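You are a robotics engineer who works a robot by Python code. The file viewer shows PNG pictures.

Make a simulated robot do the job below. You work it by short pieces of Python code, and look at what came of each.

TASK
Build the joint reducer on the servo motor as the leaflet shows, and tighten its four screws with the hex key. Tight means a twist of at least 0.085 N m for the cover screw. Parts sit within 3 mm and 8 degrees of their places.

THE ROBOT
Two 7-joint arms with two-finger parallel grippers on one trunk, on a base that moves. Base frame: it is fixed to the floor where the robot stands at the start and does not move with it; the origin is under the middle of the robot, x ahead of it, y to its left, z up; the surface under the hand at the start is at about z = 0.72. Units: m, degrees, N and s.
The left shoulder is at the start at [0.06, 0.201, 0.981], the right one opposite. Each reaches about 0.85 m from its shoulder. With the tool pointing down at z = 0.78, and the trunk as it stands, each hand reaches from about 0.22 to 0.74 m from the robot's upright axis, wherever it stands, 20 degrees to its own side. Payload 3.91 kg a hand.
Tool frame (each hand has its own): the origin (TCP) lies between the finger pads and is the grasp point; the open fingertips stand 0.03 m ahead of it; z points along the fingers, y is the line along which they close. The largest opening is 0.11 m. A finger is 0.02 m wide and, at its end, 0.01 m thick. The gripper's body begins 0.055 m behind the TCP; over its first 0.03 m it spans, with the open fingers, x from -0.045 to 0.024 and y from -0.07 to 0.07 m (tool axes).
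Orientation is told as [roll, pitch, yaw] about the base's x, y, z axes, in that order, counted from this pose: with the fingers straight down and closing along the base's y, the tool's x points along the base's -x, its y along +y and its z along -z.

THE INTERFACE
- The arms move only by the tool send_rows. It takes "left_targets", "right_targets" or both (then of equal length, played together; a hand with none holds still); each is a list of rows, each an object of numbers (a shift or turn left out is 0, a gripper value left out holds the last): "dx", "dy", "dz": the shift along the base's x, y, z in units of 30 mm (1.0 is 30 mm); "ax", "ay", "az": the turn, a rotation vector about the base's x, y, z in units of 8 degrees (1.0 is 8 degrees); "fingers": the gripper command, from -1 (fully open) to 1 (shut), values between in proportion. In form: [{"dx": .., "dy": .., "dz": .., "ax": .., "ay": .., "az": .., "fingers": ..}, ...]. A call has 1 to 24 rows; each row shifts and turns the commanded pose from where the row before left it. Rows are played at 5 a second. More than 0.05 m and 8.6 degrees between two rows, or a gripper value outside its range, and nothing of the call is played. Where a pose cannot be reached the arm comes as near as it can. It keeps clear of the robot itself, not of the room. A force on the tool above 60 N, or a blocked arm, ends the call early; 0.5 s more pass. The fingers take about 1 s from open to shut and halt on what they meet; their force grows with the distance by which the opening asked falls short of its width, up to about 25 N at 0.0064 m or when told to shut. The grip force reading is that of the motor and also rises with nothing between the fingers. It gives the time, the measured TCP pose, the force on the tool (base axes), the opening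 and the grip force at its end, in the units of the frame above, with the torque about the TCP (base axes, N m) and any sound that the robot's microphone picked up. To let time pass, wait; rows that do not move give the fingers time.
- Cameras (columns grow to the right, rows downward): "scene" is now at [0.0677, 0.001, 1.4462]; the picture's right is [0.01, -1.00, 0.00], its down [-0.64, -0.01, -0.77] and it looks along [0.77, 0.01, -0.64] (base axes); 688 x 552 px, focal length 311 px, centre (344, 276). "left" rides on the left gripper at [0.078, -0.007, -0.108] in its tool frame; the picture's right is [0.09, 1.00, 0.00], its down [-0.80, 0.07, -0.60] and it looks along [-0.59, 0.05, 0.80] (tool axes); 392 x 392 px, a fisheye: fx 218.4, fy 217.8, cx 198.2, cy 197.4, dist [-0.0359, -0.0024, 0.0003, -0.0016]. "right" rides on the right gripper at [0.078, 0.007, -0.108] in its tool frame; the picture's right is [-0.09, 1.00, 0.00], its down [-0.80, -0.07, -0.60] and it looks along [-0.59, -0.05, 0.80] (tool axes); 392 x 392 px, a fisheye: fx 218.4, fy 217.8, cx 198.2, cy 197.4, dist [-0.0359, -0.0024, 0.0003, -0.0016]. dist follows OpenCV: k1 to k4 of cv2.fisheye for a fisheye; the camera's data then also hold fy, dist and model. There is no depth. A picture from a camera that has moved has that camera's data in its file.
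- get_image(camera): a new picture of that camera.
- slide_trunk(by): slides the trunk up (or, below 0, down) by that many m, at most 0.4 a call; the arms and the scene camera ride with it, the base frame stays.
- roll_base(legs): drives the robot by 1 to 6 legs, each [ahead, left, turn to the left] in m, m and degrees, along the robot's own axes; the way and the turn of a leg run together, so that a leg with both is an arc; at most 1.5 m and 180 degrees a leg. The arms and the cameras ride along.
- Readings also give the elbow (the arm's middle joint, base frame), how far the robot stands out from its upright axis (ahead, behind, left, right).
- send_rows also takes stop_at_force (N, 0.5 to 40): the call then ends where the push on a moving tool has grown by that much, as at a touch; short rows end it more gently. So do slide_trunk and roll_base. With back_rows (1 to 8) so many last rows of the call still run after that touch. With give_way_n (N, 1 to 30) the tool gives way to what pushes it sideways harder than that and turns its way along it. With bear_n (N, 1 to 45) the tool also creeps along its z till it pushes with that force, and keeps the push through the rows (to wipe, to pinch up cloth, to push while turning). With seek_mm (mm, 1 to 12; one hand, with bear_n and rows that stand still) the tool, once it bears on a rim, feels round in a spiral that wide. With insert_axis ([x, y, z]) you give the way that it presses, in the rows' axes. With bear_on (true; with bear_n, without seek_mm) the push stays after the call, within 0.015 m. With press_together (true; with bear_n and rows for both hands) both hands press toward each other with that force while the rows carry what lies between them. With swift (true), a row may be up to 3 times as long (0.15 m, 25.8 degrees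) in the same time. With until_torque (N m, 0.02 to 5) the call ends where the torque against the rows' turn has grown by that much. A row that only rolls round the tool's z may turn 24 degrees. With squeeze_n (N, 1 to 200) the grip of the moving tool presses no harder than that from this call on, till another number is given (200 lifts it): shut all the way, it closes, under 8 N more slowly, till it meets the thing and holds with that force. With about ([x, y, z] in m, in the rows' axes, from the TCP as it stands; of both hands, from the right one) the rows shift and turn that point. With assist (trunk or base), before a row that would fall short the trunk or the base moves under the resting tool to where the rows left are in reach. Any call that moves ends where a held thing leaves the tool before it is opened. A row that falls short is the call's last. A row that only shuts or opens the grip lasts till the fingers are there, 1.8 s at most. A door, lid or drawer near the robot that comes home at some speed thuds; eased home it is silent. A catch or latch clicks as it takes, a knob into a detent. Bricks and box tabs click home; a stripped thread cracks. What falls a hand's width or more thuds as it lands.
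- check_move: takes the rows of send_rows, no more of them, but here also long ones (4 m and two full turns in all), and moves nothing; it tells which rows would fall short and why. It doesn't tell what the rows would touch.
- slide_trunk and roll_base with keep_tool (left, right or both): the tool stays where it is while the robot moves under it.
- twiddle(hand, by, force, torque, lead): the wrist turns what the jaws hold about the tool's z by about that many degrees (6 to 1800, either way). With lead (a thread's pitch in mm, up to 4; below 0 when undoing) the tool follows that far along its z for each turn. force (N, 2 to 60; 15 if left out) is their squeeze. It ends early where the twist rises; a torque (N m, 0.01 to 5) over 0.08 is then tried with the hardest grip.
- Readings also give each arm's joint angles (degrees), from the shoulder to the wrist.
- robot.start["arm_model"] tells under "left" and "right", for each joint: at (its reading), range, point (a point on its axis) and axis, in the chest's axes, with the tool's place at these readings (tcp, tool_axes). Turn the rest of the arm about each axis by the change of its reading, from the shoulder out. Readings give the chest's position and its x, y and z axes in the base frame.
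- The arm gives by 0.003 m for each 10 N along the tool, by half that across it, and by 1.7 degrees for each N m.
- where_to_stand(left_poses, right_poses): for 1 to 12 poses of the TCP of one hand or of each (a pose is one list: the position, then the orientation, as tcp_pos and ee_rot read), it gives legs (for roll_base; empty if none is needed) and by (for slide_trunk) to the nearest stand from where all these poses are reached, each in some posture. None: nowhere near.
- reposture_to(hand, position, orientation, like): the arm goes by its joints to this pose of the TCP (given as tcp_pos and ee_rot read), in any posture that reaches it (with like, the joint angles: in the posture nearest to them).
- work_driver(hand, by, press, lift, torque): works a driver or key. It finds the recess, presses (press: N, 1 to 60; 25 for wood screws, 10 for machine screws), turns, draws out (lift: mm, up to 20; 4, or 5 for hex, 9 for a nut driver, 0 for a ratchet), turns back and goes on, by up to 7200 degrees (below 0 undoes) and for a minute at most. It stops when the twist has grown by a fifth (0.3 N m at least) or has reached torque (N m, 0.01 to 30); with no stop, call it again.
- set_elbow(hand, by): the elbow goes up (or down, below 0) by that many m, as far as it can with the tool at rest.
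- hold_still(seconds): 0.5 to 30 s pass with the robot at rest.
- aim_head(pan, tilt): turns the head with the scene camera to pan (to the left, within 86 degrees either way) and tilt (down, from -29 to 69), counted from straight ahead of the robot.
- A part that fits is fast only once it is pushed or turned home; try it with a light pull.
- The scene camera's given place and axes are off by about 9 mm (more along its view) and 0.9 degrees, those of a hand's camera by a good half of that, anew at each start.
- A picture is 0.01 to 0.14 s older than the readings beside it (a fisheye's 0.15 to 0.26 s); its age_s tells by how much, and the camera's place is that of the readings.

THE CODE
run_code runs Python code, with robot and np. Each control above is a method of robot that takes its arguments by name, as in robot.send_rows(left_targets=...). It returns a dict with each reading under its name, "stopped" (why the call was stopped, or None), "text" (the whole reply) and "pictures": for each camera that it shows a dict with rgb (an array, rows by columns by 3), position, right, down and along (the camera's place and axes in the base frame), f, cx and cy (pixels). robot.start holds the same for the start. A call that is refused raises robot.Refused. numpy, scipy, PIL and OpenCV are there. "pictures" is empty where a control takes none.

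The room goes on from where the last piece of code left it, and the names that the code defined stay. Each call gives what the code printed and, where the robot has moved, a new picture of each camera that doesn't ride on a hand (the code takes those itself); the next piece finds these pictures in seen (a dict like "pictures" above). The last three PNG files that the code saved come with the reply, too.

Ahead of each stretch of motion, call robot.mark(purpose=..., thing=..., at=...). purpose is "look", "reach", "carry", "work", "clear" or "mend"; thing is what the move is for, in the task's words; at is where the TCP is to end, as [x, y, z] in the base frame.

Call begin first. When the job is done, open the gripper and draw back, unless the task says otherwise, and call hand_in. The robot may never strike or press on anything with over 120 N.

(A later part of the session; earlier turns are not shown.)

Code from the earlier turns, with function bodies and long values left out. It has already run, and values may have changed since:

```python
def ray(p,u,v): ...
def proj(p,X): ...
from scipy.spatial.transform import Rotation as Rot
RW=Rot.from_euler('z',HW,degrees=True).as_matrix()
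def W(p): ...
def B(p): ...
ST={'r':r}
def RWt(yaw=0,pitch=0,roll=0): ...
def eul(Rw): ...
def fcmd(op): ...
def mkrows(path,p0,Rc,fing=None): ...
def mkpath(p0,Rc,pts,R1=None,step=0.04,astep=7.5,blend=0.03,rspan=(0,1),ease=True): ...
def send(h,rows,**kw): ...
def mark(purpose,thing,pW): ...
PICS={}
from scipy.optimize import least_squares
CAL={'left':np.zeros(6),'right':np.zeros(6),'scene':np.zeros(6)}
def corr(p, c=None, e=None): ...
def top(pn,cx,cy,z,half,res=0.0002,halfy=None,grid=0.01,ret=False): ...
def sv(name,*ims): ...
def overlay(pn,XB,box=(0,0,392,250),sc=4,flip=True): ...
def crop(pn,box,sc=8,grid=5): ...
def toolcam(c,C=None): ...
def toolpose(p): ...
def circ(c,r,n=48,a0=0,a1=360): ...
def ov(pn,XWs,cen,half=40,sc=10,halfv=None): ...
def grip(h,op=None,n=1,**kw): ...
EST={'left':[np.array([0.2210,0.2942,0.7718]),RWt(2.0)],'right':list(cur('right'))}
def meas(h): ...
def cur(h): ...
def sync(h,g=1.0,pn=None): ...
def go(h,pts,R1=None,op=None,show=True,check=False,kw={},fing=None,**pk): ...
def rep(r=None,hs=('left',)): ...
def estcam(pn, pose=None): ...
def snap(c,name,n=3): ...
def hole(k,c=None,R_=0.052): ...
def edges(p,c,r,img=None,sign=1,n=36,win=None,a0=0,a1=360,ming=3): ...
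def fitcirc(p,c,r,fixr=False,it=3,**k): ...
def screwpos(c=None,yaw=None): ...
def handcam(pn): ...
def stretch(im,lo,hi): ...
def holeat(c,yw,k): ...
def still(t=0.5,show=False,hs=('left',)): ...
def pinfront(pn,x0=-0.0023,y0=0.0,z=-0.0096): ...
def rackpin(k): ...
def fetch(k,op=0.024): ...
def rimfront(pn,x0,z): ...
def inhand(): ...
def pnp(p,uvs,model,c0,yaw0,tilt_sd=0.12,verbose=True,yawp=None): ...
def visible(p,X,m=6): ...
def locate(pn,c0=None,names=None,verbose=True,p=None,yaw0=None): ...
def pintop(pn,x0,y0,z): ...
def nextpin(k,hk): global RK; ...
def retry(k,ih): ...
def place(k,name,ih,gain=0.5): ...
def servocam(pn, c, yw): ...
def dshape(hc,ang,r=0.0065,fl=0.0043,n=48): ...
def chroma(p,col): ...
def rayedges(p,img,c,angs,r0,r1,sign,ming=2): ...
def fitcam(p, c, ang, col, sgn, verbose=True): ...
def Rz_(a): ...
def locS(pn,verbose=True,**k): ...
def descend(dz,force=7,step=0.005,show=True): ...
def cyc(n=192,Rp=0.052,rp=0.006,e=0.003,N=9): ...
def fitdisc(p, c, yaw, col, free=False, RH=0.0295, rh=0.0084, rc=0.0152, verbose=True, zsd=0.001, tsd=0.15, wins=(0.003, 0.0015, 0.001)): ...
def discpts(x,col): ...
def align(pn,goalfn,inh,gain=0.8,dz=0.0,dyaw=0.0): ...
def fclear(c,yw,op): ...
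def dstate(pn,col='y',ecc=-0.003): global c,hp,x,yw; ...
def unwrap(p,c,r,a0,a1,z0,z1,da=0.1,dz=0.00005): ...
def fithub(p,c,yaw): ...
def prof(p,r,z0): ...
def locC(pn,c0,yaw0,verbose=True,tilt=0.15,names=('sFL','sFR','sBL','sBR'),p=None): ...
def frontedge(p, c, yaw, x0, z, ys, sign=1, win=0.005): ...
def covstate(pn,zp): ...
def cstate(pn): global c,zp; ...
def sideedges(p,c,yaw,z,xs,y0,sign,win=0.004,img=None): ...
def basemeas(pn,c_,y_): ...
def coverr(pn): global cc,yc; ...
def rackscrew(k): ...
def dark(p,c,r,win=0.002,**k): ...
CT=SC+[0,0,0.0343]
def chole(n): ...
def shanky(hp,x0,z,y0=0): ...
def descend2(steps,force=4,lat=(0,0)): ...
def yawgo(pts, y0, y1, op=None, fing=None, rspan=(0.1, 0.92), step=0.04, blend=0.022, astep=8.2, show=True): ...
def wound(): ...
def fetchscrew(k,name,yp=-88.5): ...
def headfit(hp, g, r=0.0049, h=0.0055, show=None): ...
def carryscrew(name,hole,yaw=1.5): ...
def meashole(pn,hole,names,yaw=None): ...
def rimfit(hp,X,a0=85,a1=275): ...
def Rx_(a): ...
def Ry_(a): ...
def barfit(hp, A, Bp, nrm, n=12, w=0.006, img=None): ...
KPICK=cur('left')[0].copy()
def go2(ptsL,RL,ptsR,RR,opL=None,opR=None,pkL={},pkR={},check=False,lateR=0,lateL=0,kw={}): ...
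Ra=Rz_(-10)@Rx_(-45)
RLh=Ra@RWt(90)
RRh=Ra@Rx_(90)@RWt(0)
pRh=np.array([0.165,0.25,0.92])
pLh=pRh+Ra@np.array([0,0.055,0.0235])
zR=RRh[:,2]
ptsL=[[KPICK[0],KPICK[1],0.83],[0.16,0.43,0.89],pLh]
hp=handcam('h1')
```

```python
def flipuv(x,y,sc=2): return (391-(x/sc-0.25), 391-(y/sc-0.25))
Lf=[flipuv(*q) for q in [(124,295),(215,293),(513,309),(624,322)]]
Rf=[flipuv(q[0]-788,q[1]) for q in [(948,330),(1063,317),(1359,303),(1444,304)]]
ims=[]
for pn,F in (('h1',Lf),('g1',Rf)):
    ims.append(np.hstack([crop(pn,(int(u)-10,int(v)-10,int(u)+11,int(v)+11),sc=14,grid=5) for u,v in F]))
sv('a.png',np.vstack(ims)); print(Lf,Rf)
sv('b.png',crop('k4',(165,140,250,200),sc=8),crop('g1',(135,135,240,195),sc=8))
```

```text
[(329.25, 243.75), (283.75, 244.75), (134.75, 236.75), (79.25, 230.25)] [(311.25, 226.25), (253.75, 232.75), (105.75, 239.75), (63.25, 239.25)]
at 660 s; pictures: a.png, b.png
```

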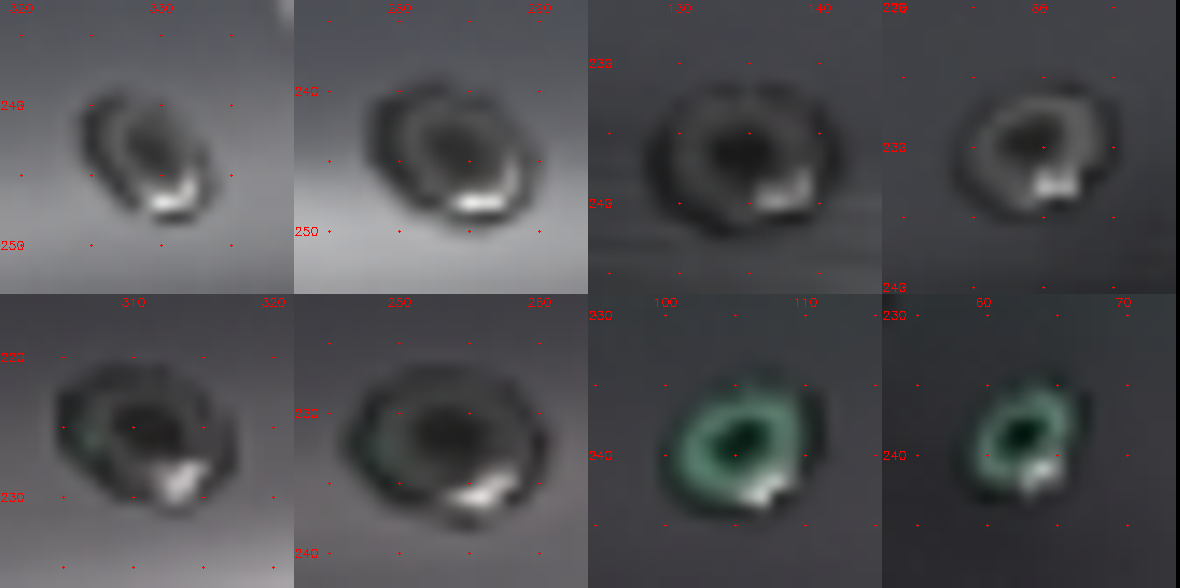

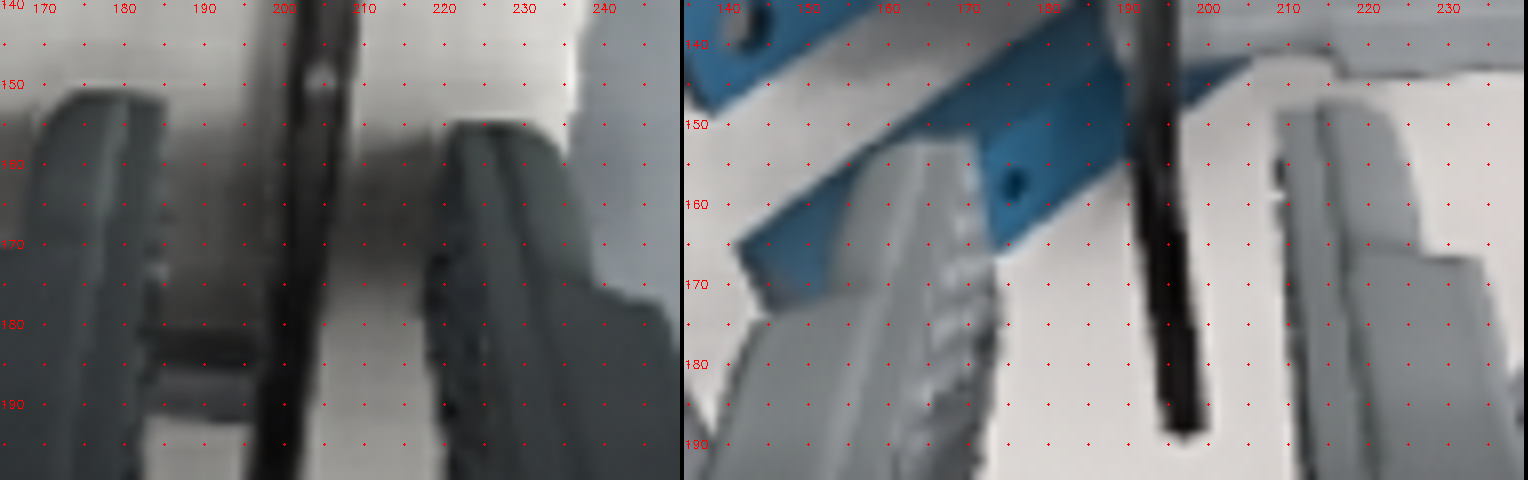

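```python
Luv=[(329.3,243.0),(283.6,244.0),(134.5,236.4),(79.2,229.5)]; Ruv=[(311.0,225.4),(253.3,231.7),(105.0,239.0),(62.7,238.6)]
qL=toolcam('left')
def onx(q,u,v,x):
    d=ray(q,u,v); return q['position']+d*(x-q['position'][0])/d[0]
S3=np.array([onx(qL,u,v,0.024) for u,v in Luv]); print((S3*1000).round(2))
F3=np.array([onx(qL,u,v,0.009) for u,v in [(179.5,151),(226,154.5)]]); print((F3*1000).round(2))
qR_=toolcam('right')
print((np.array([onx(qR_,u,v,0.024) for u,v in Ruv])*1000).round(2))
print((np.array([onx(qR_,u,v,0.009) for u,v in [(164.5,151.5),(213.7,147.3)]])*1000).round(2))
print(qL['position'],qR_['position'])
p=estcam('r3',toolpose('r3'))
sv('a.png',ov(p,[circ(chole(n)+[0,0,0.0075],0.0049,16) for n in ('sFL','sFR','sBL','sBR')]+[circ(CT+[0,0,0.0267],0.0165,30)],CT,half=85,sc=6,halfv=70))
```

```text
[[ 24.    45.06 -64.3 ]
 [ 24.    24.55 -64.33]
 [ 24.   -24.63 -64.26]
 [ 24.   -44.95 -64.21]]
[[  9.   -16.76  31.04]
 [  9.    16.48  31.41]]
[[ 24.    45.42 -65.  ]
 [ 24.    25.29 -64.94]
 [ 24.   -23.62 -65.04]
 [ 24.   -43.32 -65.13]]
[[  9.   -18.19  32.5 ]
 [  9.    17.44  32.18]]
[ 0.07530961 -0.00859946 -0.10925465] [ 0.0733367   0.01300307 -0.11050598]
at 660 s; pictures: a.png
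```

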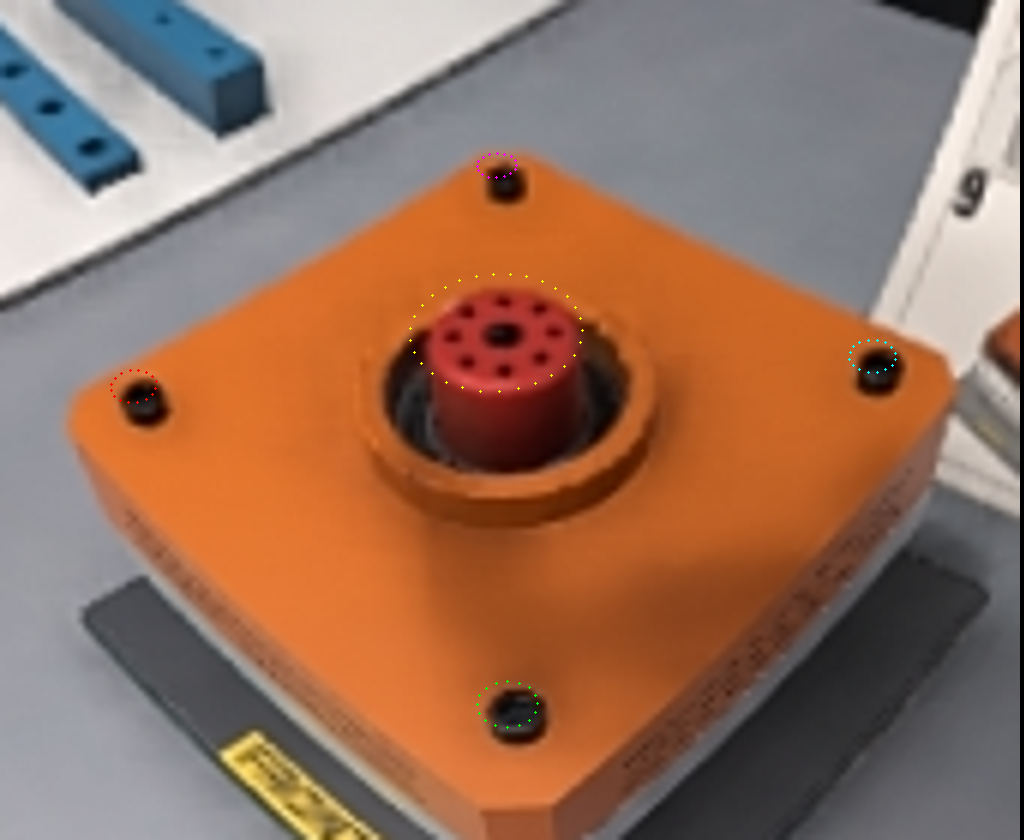

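```python
M3=np.array([[0.024,0.045,-0.06427],[0.024,0.0246,-0.06427],[0.024,-0.0246,-0.06427],[0.024,-0.045,-0.06427],[0.009,-0.01767,0.0312],[0.009,0.01767,0.0312]])
UV=np.array(Ruv+[(164.5,151.5),(213.7,147.3)])
C0=CAL['right'].copy()
def f(c): return np.r_[((proj(toolcam('right',c),M3)-UV)/np.array([.25,.25,.25,.25,.4,.4])[:,None]).ravel(),(c-C0)/[4,4,4,.7,.7,.7]]
s=least_squares(f,C0); print(s.x.round(2),s.fun.round(1)); print(np.sqrt(np.diag(np.linalg.inv(s.jac.T@s.jac))).round(2))
CALR_old=C0; CAL['right']=s.x.copy(); print(toolcam('right')['position'])
p=estcam('r3',toolpose('r3'))
sv('a.png',ov(p,[circ(chole(n)+[0,0,0.0075],0.0049,16) for n in ('sFL','sFR','sBL','sBR')]+[circ(CT+[0,0,0.0267],0.015,30)],CT,half=85,sc=6,halfv=70))
hr=handcam('g1')
o=barfit(hr,[0.008,0.001,-0.044],[0.028,0.001,-0.044],[0,1,0],n=6,w=0.005); print((o*[1,1000,1000]).round(2).T)
o=barfit(hr,[0.0,0.001,-0.055],[0.0,0.001,-0.09],[0,1,0],n=8,w=0.005); print((o*[1,1000,1000]).round(2).T)
sv('b.png',ov(hr,[[np.array([0,0,z]) for z in np.arange(-0.04,-0.14,-0.005)],[np.array([x,0,-0.044]) for x in np.arange(0,0.034,0.004)]],[0,0,-0.04],half=45,sc=10))
```

```text
[ 5.43  1.96  0.47 -1.36  0.09  0.19] [-1.  -0.7 -0.1  0.2  2.1  0.5 -2.8  0.1  1.3  0.1  1.5 -0.2 -0.4 -0.3
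 -0.  -0.9  0.7  0.1]
[0.25 0.17 0.11 0.13 0.16 0.08]
[ 0.07448218  0.01164633 -0.10978904]
[[0.   0.2  0.4  0.6  0.8  1.  ]
 [0.29 0.37 0.33 0.33 0.58 0.29]
 [4.92 4.92 4.33 4.83 4.5  4.58]]
[[0.   0.14 0.29 0.43 0.57 0.71 0.86 1.  ]
 [2.25 1.21 0.83 0.58 0.5  0.54 1.37 1.37]
 [5.5  3.42 4.33 4.67 4.83 4.75 2.92 2.92]]
at 660 s; pictures: a.png, b.png
```

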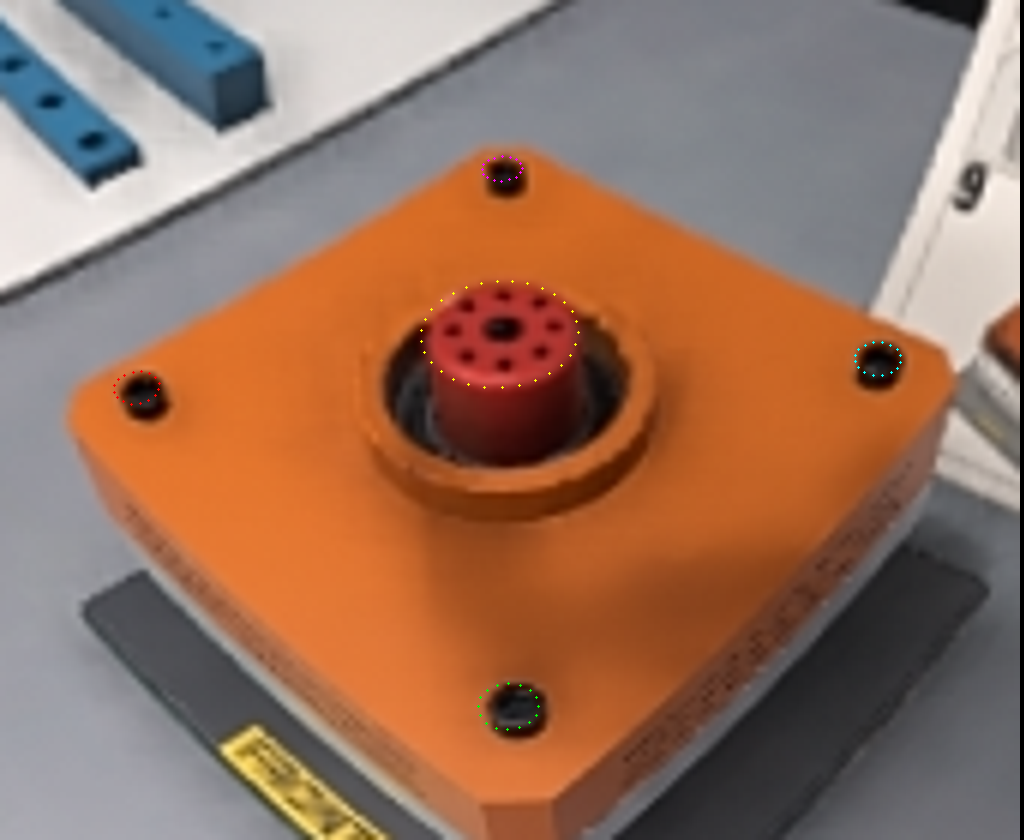

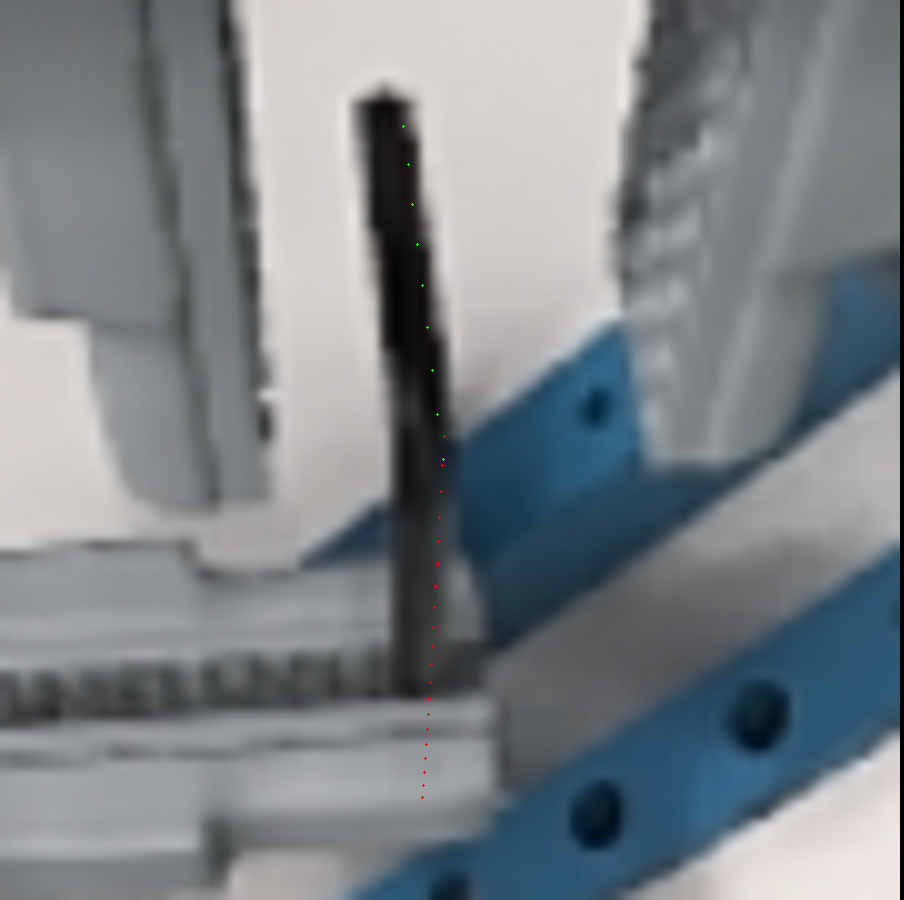

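```python
def hand2W(h): return cur(h)[1]@RWt(0).T
pr,Rr=cur('right'); tgt=pr+hand2W('right')@np.array([0.0002,0.0013,-0.050])
mark('reach','hex key',tgt)
go('right',tgt,Rr,step=0.016)
still(); snap('left','h2',4); snap('right','g2',4); rep(None,('left','right'))
hp=handcam('h2'); hr=handcam('g2')
sv('a.png',top(hp,-0.05,0.0,-0.0005,0.045,0.0001,halfy=0.025),top(hp,-0.05,-0.005,-0.0235,0.045,0.0001,halfy=0.035))
o=barfit(hr,[0.008,0.0,0.006],[0.028,0.0,0.006],[0,1,0],n=6,w=0.005); print((o*[1,1000,1000]).round(2).T)
o=barfit(hr,[0.0,0.0,-0.005],[0.0,0.0,-0.04],[0,1,0],n=8,w=0.005); print((o*[1,1000,1000]).round(2).T)
sv('b.png',ov(hr,[[np.array([0,0,z]) for z in np.arange(0.005,-0.09,-0.005)],[np.array([x,0,0.006]) for x in np.arange(0,0.034,0.004)]],[0,0,-0.015],half=50,sc=9))
```

```text
t=661.5 right [165.9 252.8 921.9] [44.9  0.1 -9.9] F [ 0.7 -0.7  0.1] T [-0.02 -0.01 -0.02] open 0.0258 g 0.0
   meas-cmd [0.6 1.9 1. ]
t=662.0 left [174.7 304.3 897.1] [ 0.2 45.1 80.1] F [0.4 0.3 0.3] T [ 0.04 -0.01  0.01] open 0.0047 g 25.6
t=662.0 right [165.7 252.7 921.9] [44.9  0.1 -9.9] F [ 0.9 -0.1  0.1] T [-0.03  0.03 -0.01] open 0.0258 g 0.0
[[ 0.    0.2   0.4   0.6   0.8   1.  ]
 [-1.42 -1.25 -1.54 -1.33 -2.    1.21]
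 [ 5.    5.    4.92  5.17  6.    6.92]]
[[ 0.    0.14  0.29  0.43  0.57  0.71  0.86  1.  ]
 [-1.38 -1.13 -1.25 -0.08 -0.25 -0.29 -0.46 -0.58]
 [ 5.75  5.25  5.33  2.83  2.83  2.92  2.92  3.17]]
at 662 s; pictures: scene, a.png, b.png
```

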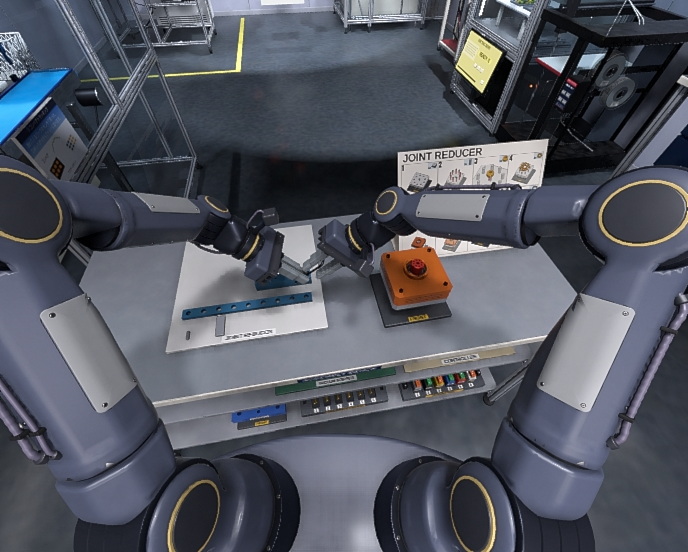

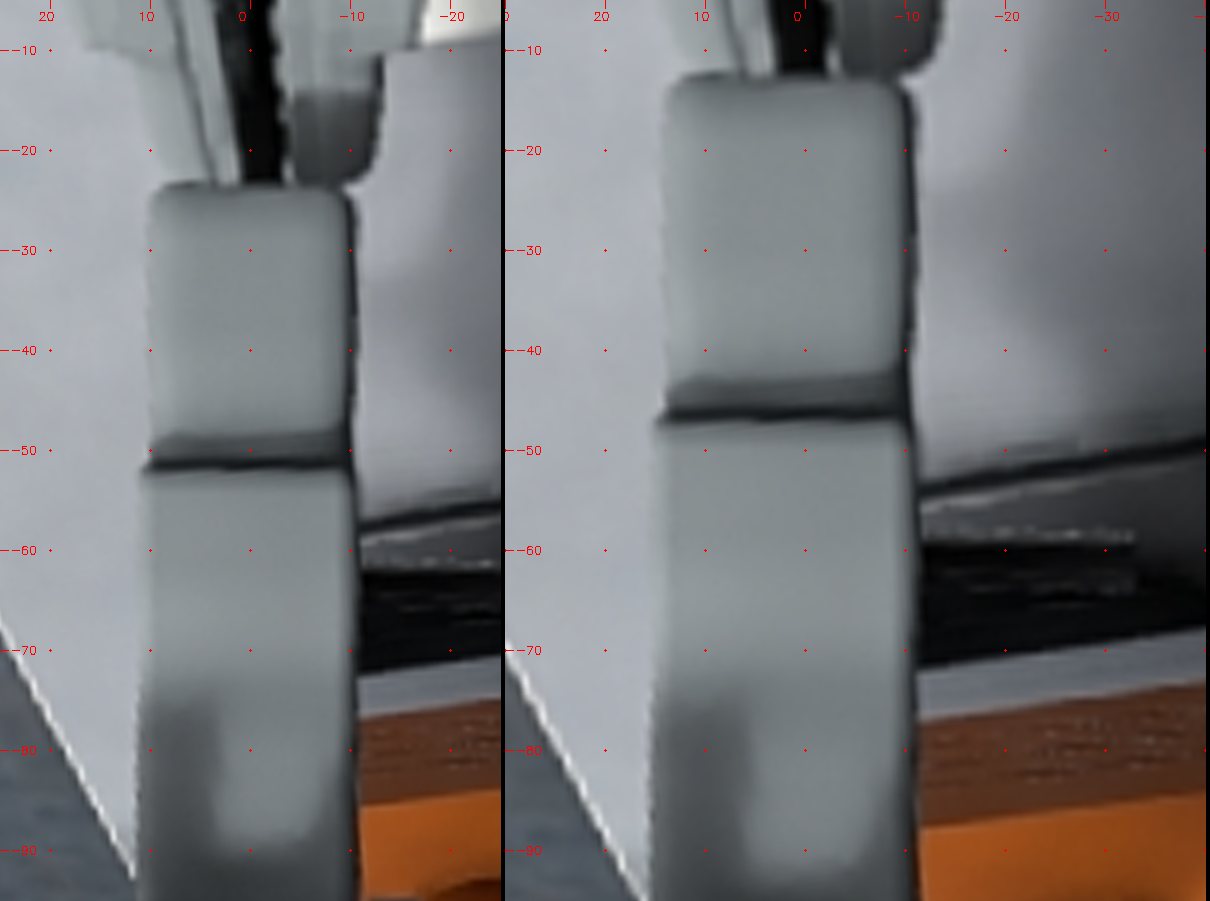

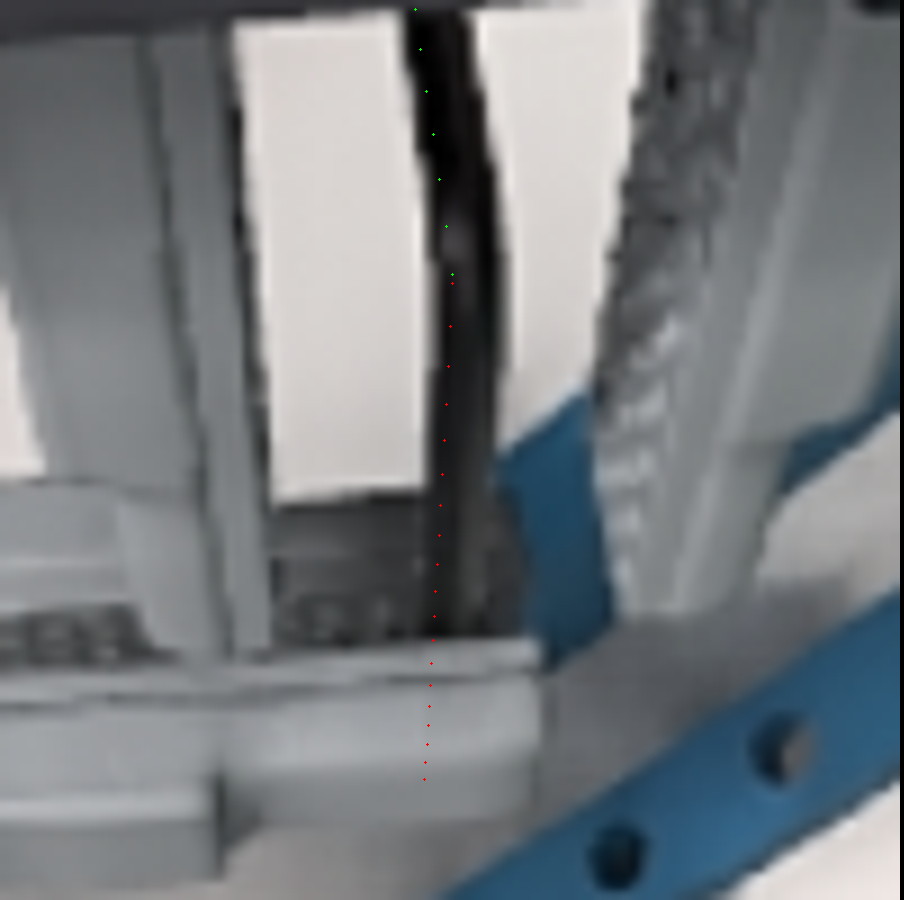

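```python
pr,Rr=cur('right'); tgt=pr+hand2W('right')@np.array([-0.0003,-0.0008,0])
rows=mkrows([(tgt,Rr)],pr,Rr)+[dict(fingers=1.0)]
r=send('right',rows); EST['right']=[tgt,Rr]; rep(r,('left','right'))
assert 0.002<r['right_opening']<0.007
snap('right','g3',3); snap('left','h3',3)
r=grip('left',0.024); still(); rep(None,('left','right')); snap('left','h4',4); snap('right','g4',4)
hp=handcam('h4'); hr=handcam('g4')
sv('a.png',top(handcam('h3'),-0.015,-0.005,-0.0235,0.055,0.00013,halfy=0.035),top(hp,-0.015,-0.005,-0.0235,0.055,0.00013,halfy=0.035))
sv('b.png',ov(hr,[[np.array([0,0,z]) for z in np.arange(0.005,-0.09,-0.005)]],[0,0,-0.035],half=50,sc=9))
```

```text
t=662.9 left [174.7 304.5 897.3] [ 0.2 45.1 80.1] F [0.8 1.  0.6] T [-0.02 -0.03 -0.01] open 0.0047 g 25.1
t=662.9 right [164.6 251.5 921.5] [44.9  0.3 -9.9] F [ 0.2 -0.  -0.1] T [-0.05  0.02 -0.01] open 0.0044 g 24.6
t=663.9 left [174.5 303.9 897. ] [ 0.3 45.1 80.2] F [-0.6 -0.1  1. ] T [ 0.02  0.01 -0.01] open 0.0234 g 0.1
t=664.4 left [174.5 304.1 897.1] [ 0.3 45.1 80.2] F [ 0.6 -1.  -0.1] T [ 0.02  0.04 -0.02] open 0.0234 g 0.1
t=664.4 right [164.6 251.8 921.7] [44.8  0.1 -9.9] F [-0.3  1.  -1.4] T [-0.01  0.02  0.04] open 0.0044 g 25.4
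at 664 s; pictures: scene, a.png, b.png
```

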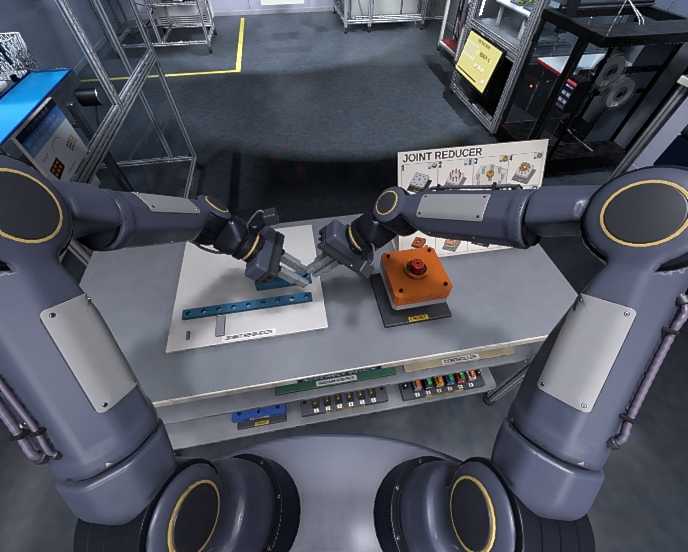

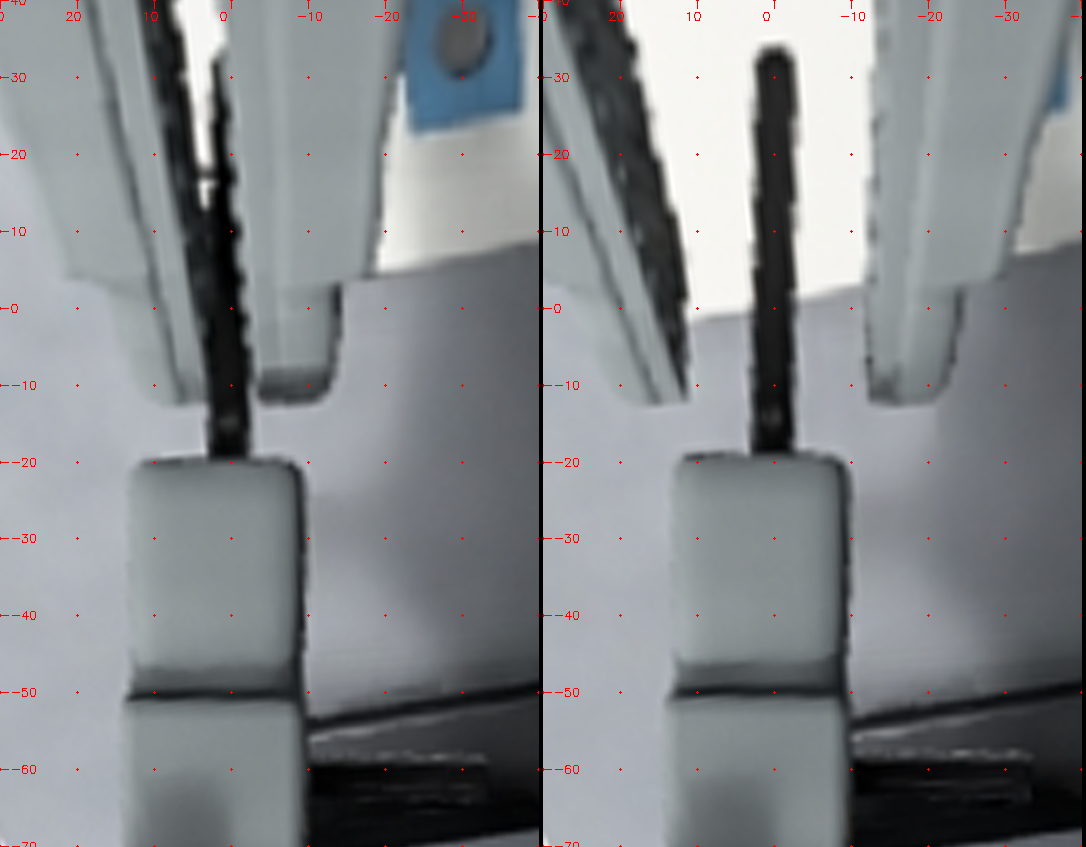

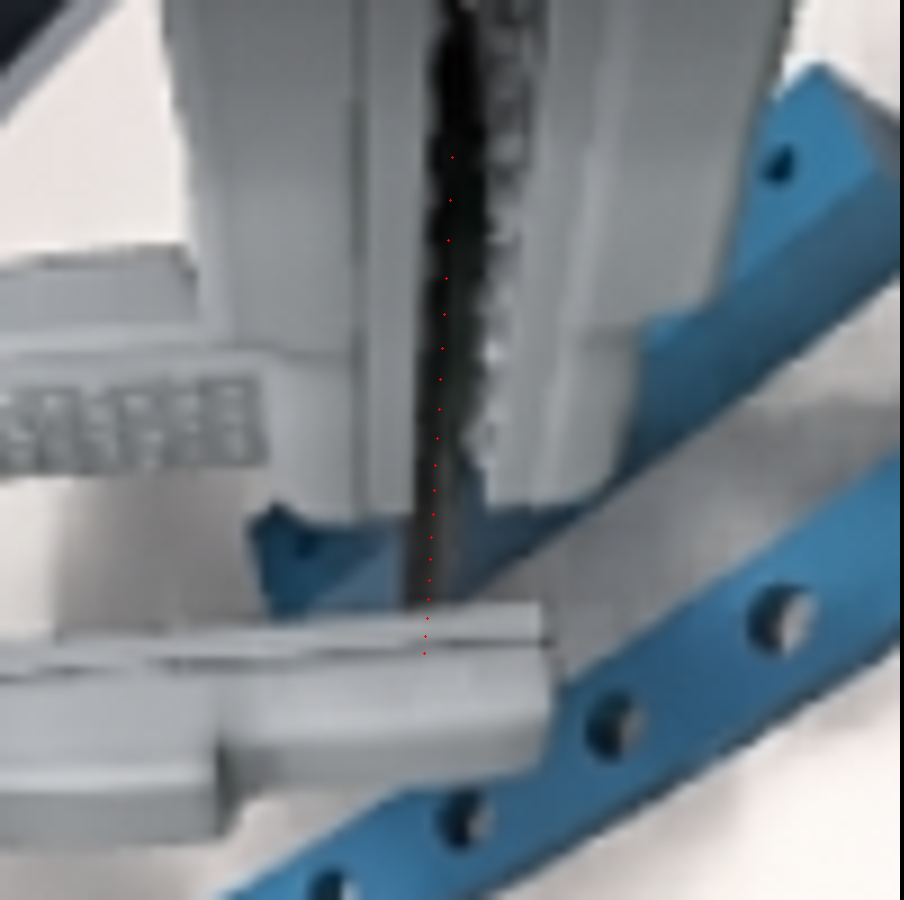

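```python
hp=handcam('h4')
o=barfit(hp,[-0.012,0,-0.0235],[0.028,0,-0.0235],[0,1,0],n=6); print((o*[1,1000,1000]).round(2).T)
sv('b.png',top(hp,-0.02,0.0,-0.0115,0.05,0.0001,halfy=0.02))
HO_R=cur('right'); HO_L=cur('left')
KL=0.087
pr,Rr=cur('right'); H=chole('sBL'); tgt=np.array([H[0],H[1],0.8395+0.010+KL])
mark('carry','hex key',tgt)
go('right',[pr-0.06*zR,[0.23,0.105,0.962],tgt],RWt(1.5),step=0.026,rspan=(0.24,0.88),blend=0.025)
still(); snap('right','d1',4); snap('left','e1',4); sync('right',0.4); sync('right',0.4,'d1'); PICS['d1']['est']=cur('right')
p=estcam('d1')
sv('a.png',overlay('d1',B(np.vstack([circ(chole(n)+[0,0,0.008],0.0049,10) for n in ('sFL','sFR','sBL','sBR')])),box=(0,0,392,392),sc=2),overlay('e1',None,box=(0,0,392,392),sc=2))
```

```text
[[ 0.    0.2   0.4   0.6   0.8   1.  ]
 [ 0.35  0.05  0.    0.15 -0.05 -0.35]
 [ 5.3   5.5   5.6   5.3   4.9   5.3 ]]
t=667.9 right [240.4  80.7 936. ] [ 0.2 -0.1  1.6] F [-0.3 -0.2 -0.3] T [ 0.03  0.02 -0.01] open 0.0044 g 24.6
   meas-cmd [ 0.2  3.1 -0.5]
at 668 s; pictures: scene, b.png, a.png
```

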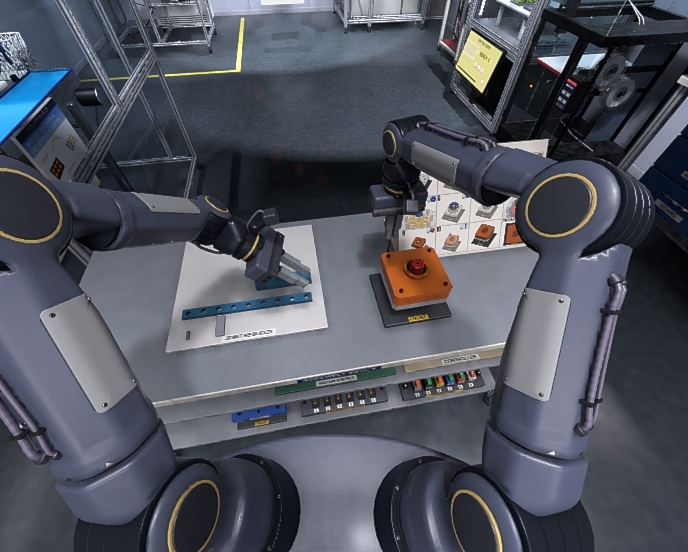

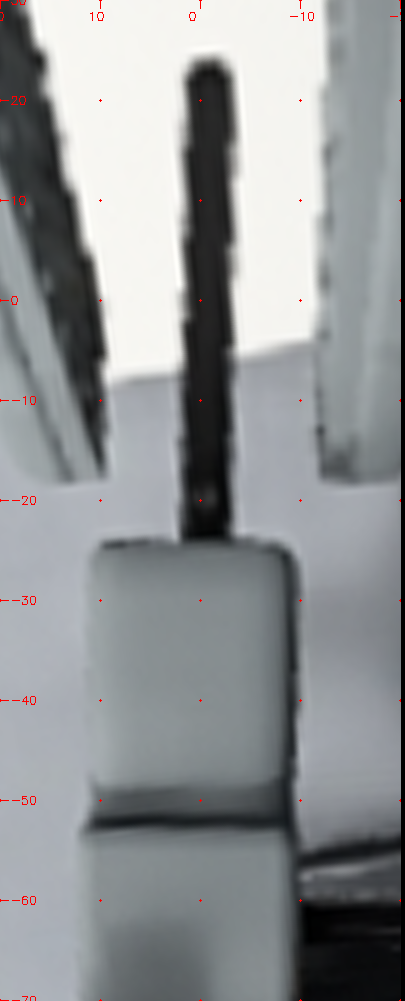

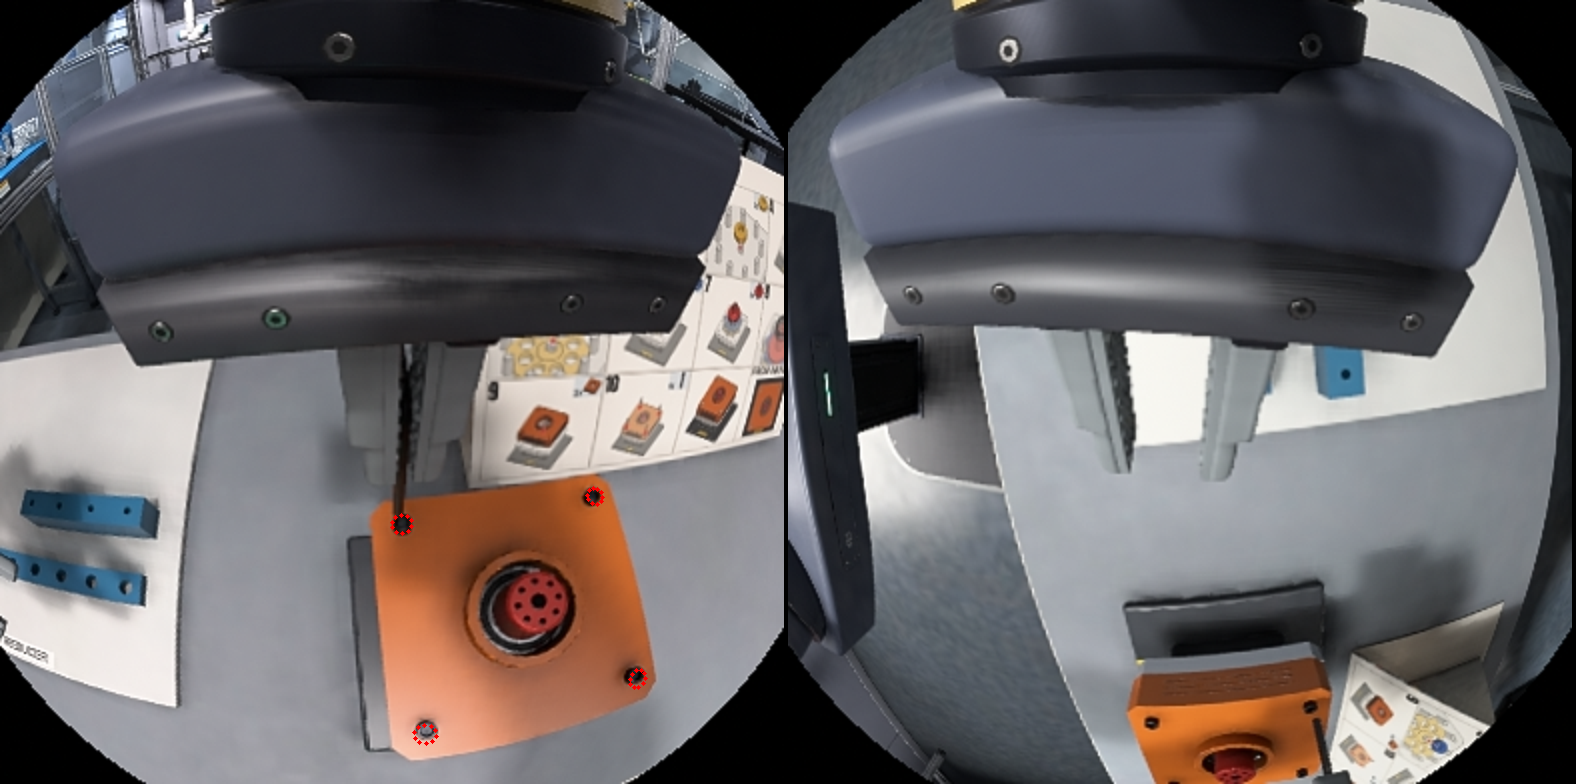

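```python
GAP={'sBR':0.0013,'sBL':0.0018,'sFR':0.0023,'sFL':0.0023}
def blob(p,X,rad=0.0085):
    u,v=proj(p,B(X))[0]; d=np.linalg.norm(W(p['position'])-X); rp=rad/d*p['f']*1.15
    R_=p['rgb'][...,0].astype(float)-0.0*p['rgb'][...,2]
    for _ in range(3):
        vv,uu=np.mgrid[:R_.shape[0],:R_.shape[1]]; rr=np.hypot(uu-u,vv-v)
        ring=(rr>rp)&(rr<rp+2); bg=np.median(R_[ring]); w=np.clip((bg*0.85-R_)/(bg*0.4),0,1)*(rr<rp)
        u,v=(w*uu).sum()/w.sum(),(w*vv).sum()/w.sum()
    return np.array([u,v])
def headmid(n): return chole(n)+[0,0,GAP[n]+0.003]
def coverfit(p,names,hub=True):
    # shift and turn of the camera (world) that fits the heads' blobs
    Xs=[headmid(n) for n in names]; uv=[blob(p,X) for X in Xs]
    if hub: X=CT+[0,0,0.0267]; Xs.append(X); uv.append(blob(p,X,0.0055))
    Xs=np.array(Xs); uv=np.array(uv)
    def mv(x,X): return (np.atleast_2d(X)-CT)@Rot.from_rotvec(np.radians(x[3:])).as_matrix().T+CT+x[:3]/1000
    s=least_squares(lambda x:np.r_[((proj(p,B(mv(x,Xs)))-uv)/0.25).ravel(),x/[3,3,1.0,.3,.3,.5]],np.zeros(6))
    print('cover shift',s.x.round(2),'res px',(np.abs(s.fun[:-6]).max()*0.25).round(2)); return lambda X: mv(s.x,X)[0]
p=estcam('d1'); mv=coverfit(p,('sFL','sFR','sBR'))
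Ht=mv(chole('sBL')+[0,0,GAP['sBL']+0.006]); pos,Rt=cur('right'); KT=np.array([0.0009,0,-KL]); tipW=pos+hand2W('right')@KT
print('head',Ht*1000,'tip',tipW*1000)
im1=ov(p,[circ(Ht,0.0049,24),circ(tipW,0.0027,16)],Ht,half=14,sc=22)
pl=estcam('e1'); mvl=coverfit(pl,('sFL','sBL'),hub=False); Hl=mvl(chole('sBL')+[0,0,GAP['sBL']+0.006])
im2=ov(pl,[circ(Hl,0.0049,24),[Hl+(tipW-Ht)+[0,0,z] for z in np.arange(0,0.05,0.004)]],Hl+[0,0,0.01],half=14,sc=22)
sv('a.png',im1,im2); sv('b.png',ov(p,[],Ht,half=14,sc=22),ov(pl,[],Hl+[0,0,0.01],half=14,sc=22))
```

```text
cover shift [ 2.09 -1.21 -1.86  0.52 -0.36  0.06] res px 0.46
head [242.14741267  76.3701646  838.06249206] tip [241.35236134  79.19350858 849.3149959 ]
cover shift [-0.38  0.43 -0.7  -0.05 -0.28 -0.58] res px 0.24
at 668 s; pictures: a.png, b.png
```

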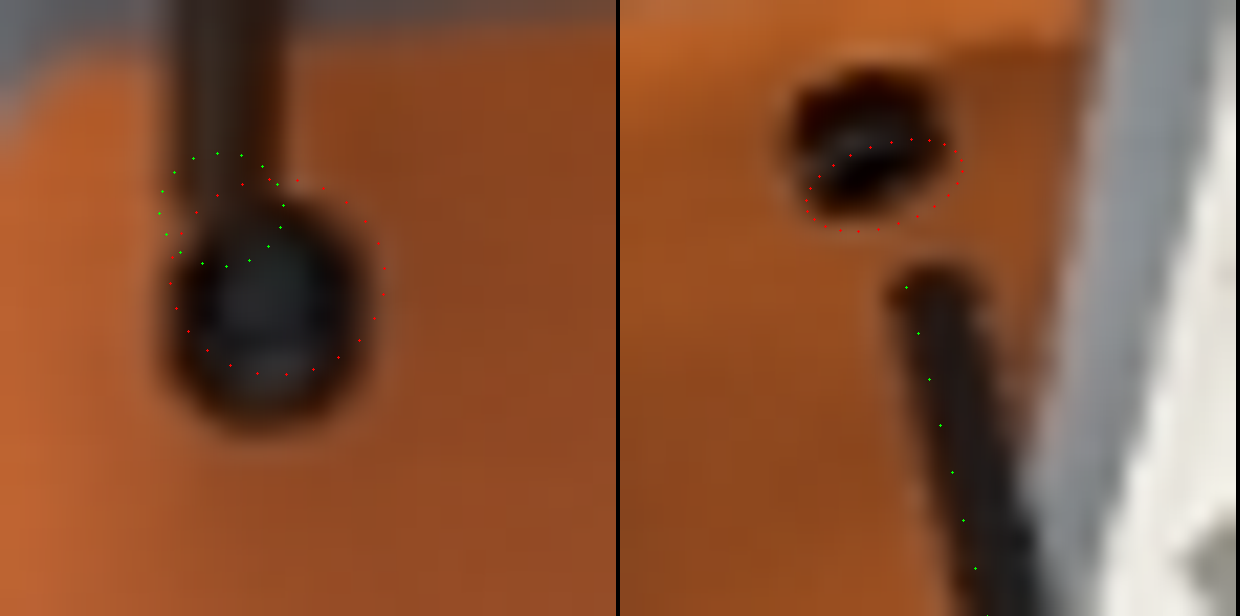

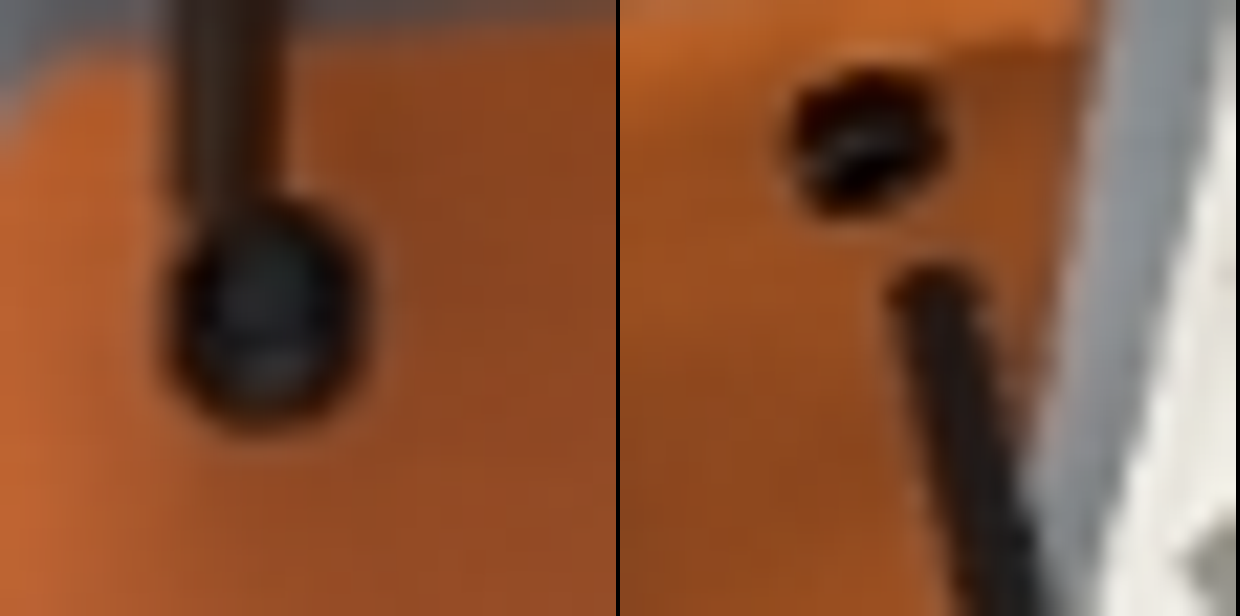

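```python
Hw=hand2W('right')
ax=[pos+Hw@np.array([0,0,-z]) for z in np.arange(0.02,0.09,0.004)]
fin=[pos+Hw@np.array([x,0.008,-z]) for z in np.arange(0.0,0.032,0.003) for x in (-0.01,0.01)]
sv('a.png',ov(pl,[ax,fin],pos+[0,0,-0.06],half=30,sc=14),ov(corr(seen['scene']|{'cam':'scene'}),[ax],pos+[0,0,-0.06],half=24,sc=17))
zs=np.linspace(-0.083,-0.04,10)
o=barfit(pl,pos+Hw@np.array([0.001,0,-0.083]),pos+Hw@np.array([0.001,0,-0.045]),[1,0,0],n=10,w=0.006,img=pl['rgb'][...,0].astype(float)); print((o*[1,1000,1000]).round(2).T)
hr=handcam('d1'); o=barfit(hr,[0.001,0,-0.078],[0.001,0,-0.04],[0,1,0],n=10,w=0.005,img=hr['rgb'][...,0].astype(float)); print((o*[1,1000,1000]).round(2).T)
```

```text
[[ 0.    0.11  0.22  0.33  0.44  0.56  0.67  0.78  0.89  1.  ]
 [-0.5  -0.45  0.3  -0.55 -0.4   1.15 -0.45 -0.45 -0.7  -0.65]
 [ 4.8   5.1   6.4   5.3   5.2   8.9   5.7   5.9   5.2   5.9 ]]
[[ 0.    0.11  0.22  0.33  0.44  0.56  0.67  0.78  0.89  1.  ]
 [-0.    0.08  0.17  0.17 -0.13 -0.13 -0.33 -0.42 -0.29 -0.29]
 [ 4.83  4.83  4.67  4.67  5.25  5.08  4.5   4.17  4.08  3.75]]
at 668 s; pictures: a.png
```

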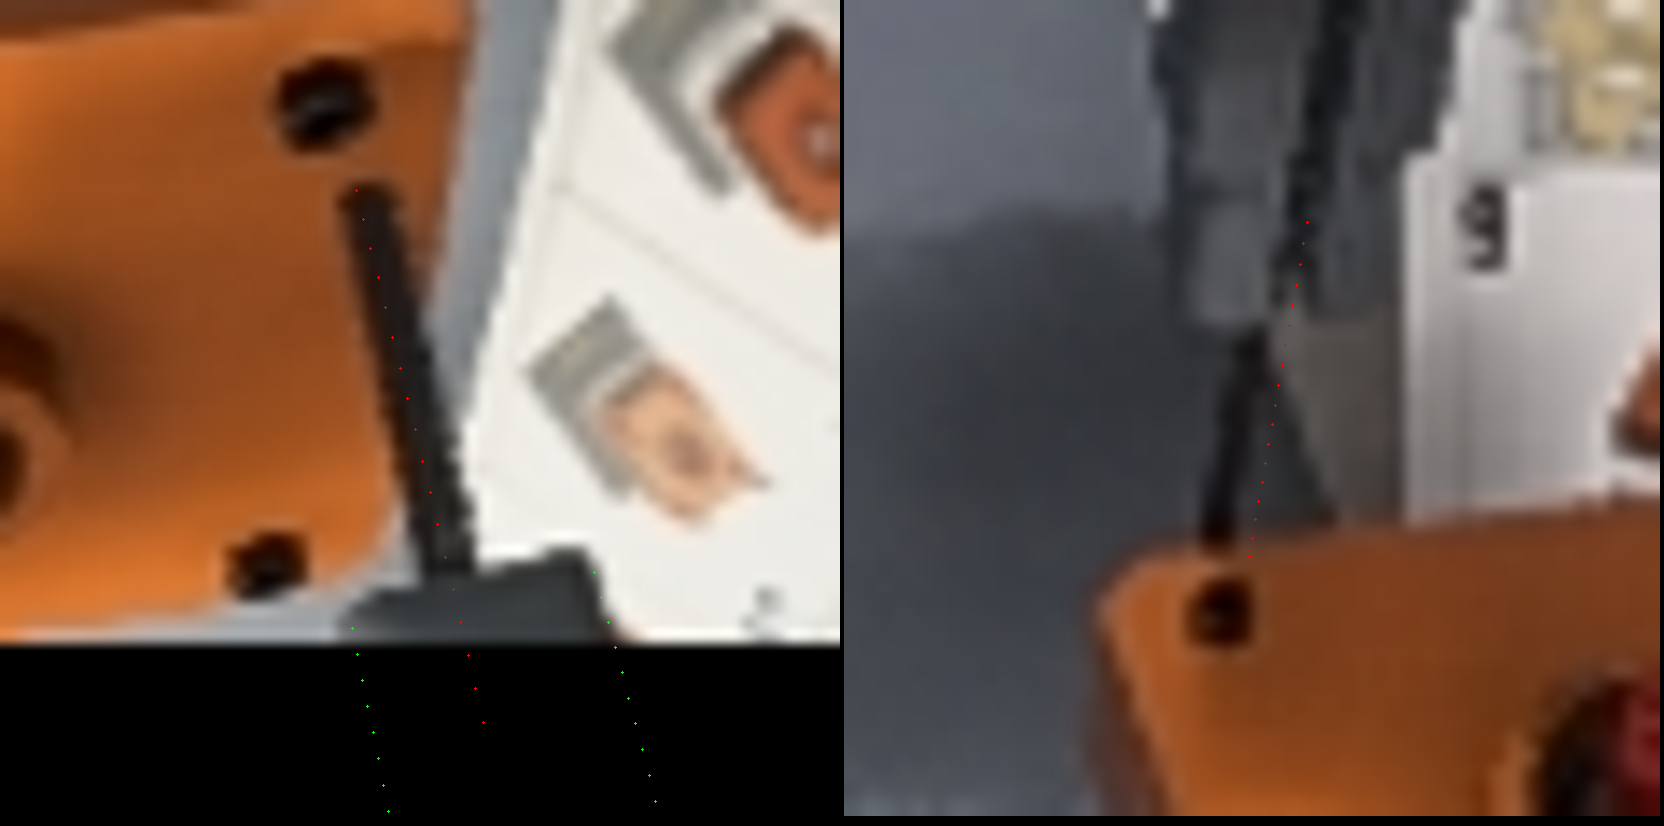

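```python
KT=np.array([0.0012,0,-KL])
pos,Rt=cur('right'); tgt=pos+[-0.0010,-0.0015,-0.0055]
mark('reach','back-left screw',tgt)
go('right',tgt,Rt); still(); snap('right','d2',4); snap('left','e2',4)
def keyview(dn,en,n,name='a.png'):
    p=estcam(dn); pl=estcam(en); X=chole(n)+[0,0,0.007]
    sv(name,ov(p,[],X,half=14,sc=22),ov(pl,[],X+[0,0,0.006],half=14,sc=22) if en else np.zeros((4,4,3),np.uint8))
keyview('d2','e2','sBL')
def keyoff_left(en,n,X=None):
    # X offset of the key's line from the head, seen by the left camera
    pl=estcam(en); X=headmid(n) if X is None else X; u,v=blob(pl,X,0.0062); d=RW.T@ray(pl,u,v); c_=W(pl['position']); Hm=c_+d*(X[1]-c_[1])/d[1]
    o=barfit(pl,Hm+[0,0,0.016],Hm+[0,0,0.03],[1,0,0],n=6,w=0.007,img=pl['rgb'][...,0].astype(float)); print('head mid',(Hm*1000).round(1),'key dX',(o[:,1]*1000).round(1))
keyoff_left('e2','sBL')
```

```text
t=669.0 right [239.3  77.5 930.4] [0.3 0.  1.7] F [-1.  -0.1 -0.5] T [-0.03 -0.02  0.  ] open 0.0044 g 25.4
   meas-cmd [-0.2  0.  -0.4]
head mid [239.9  77.6 836.2] key dX [-0.5 -0.6 -0.4 -0.6 -0.5 -0.4]
at 669 s; pictures: scene, a.png
```

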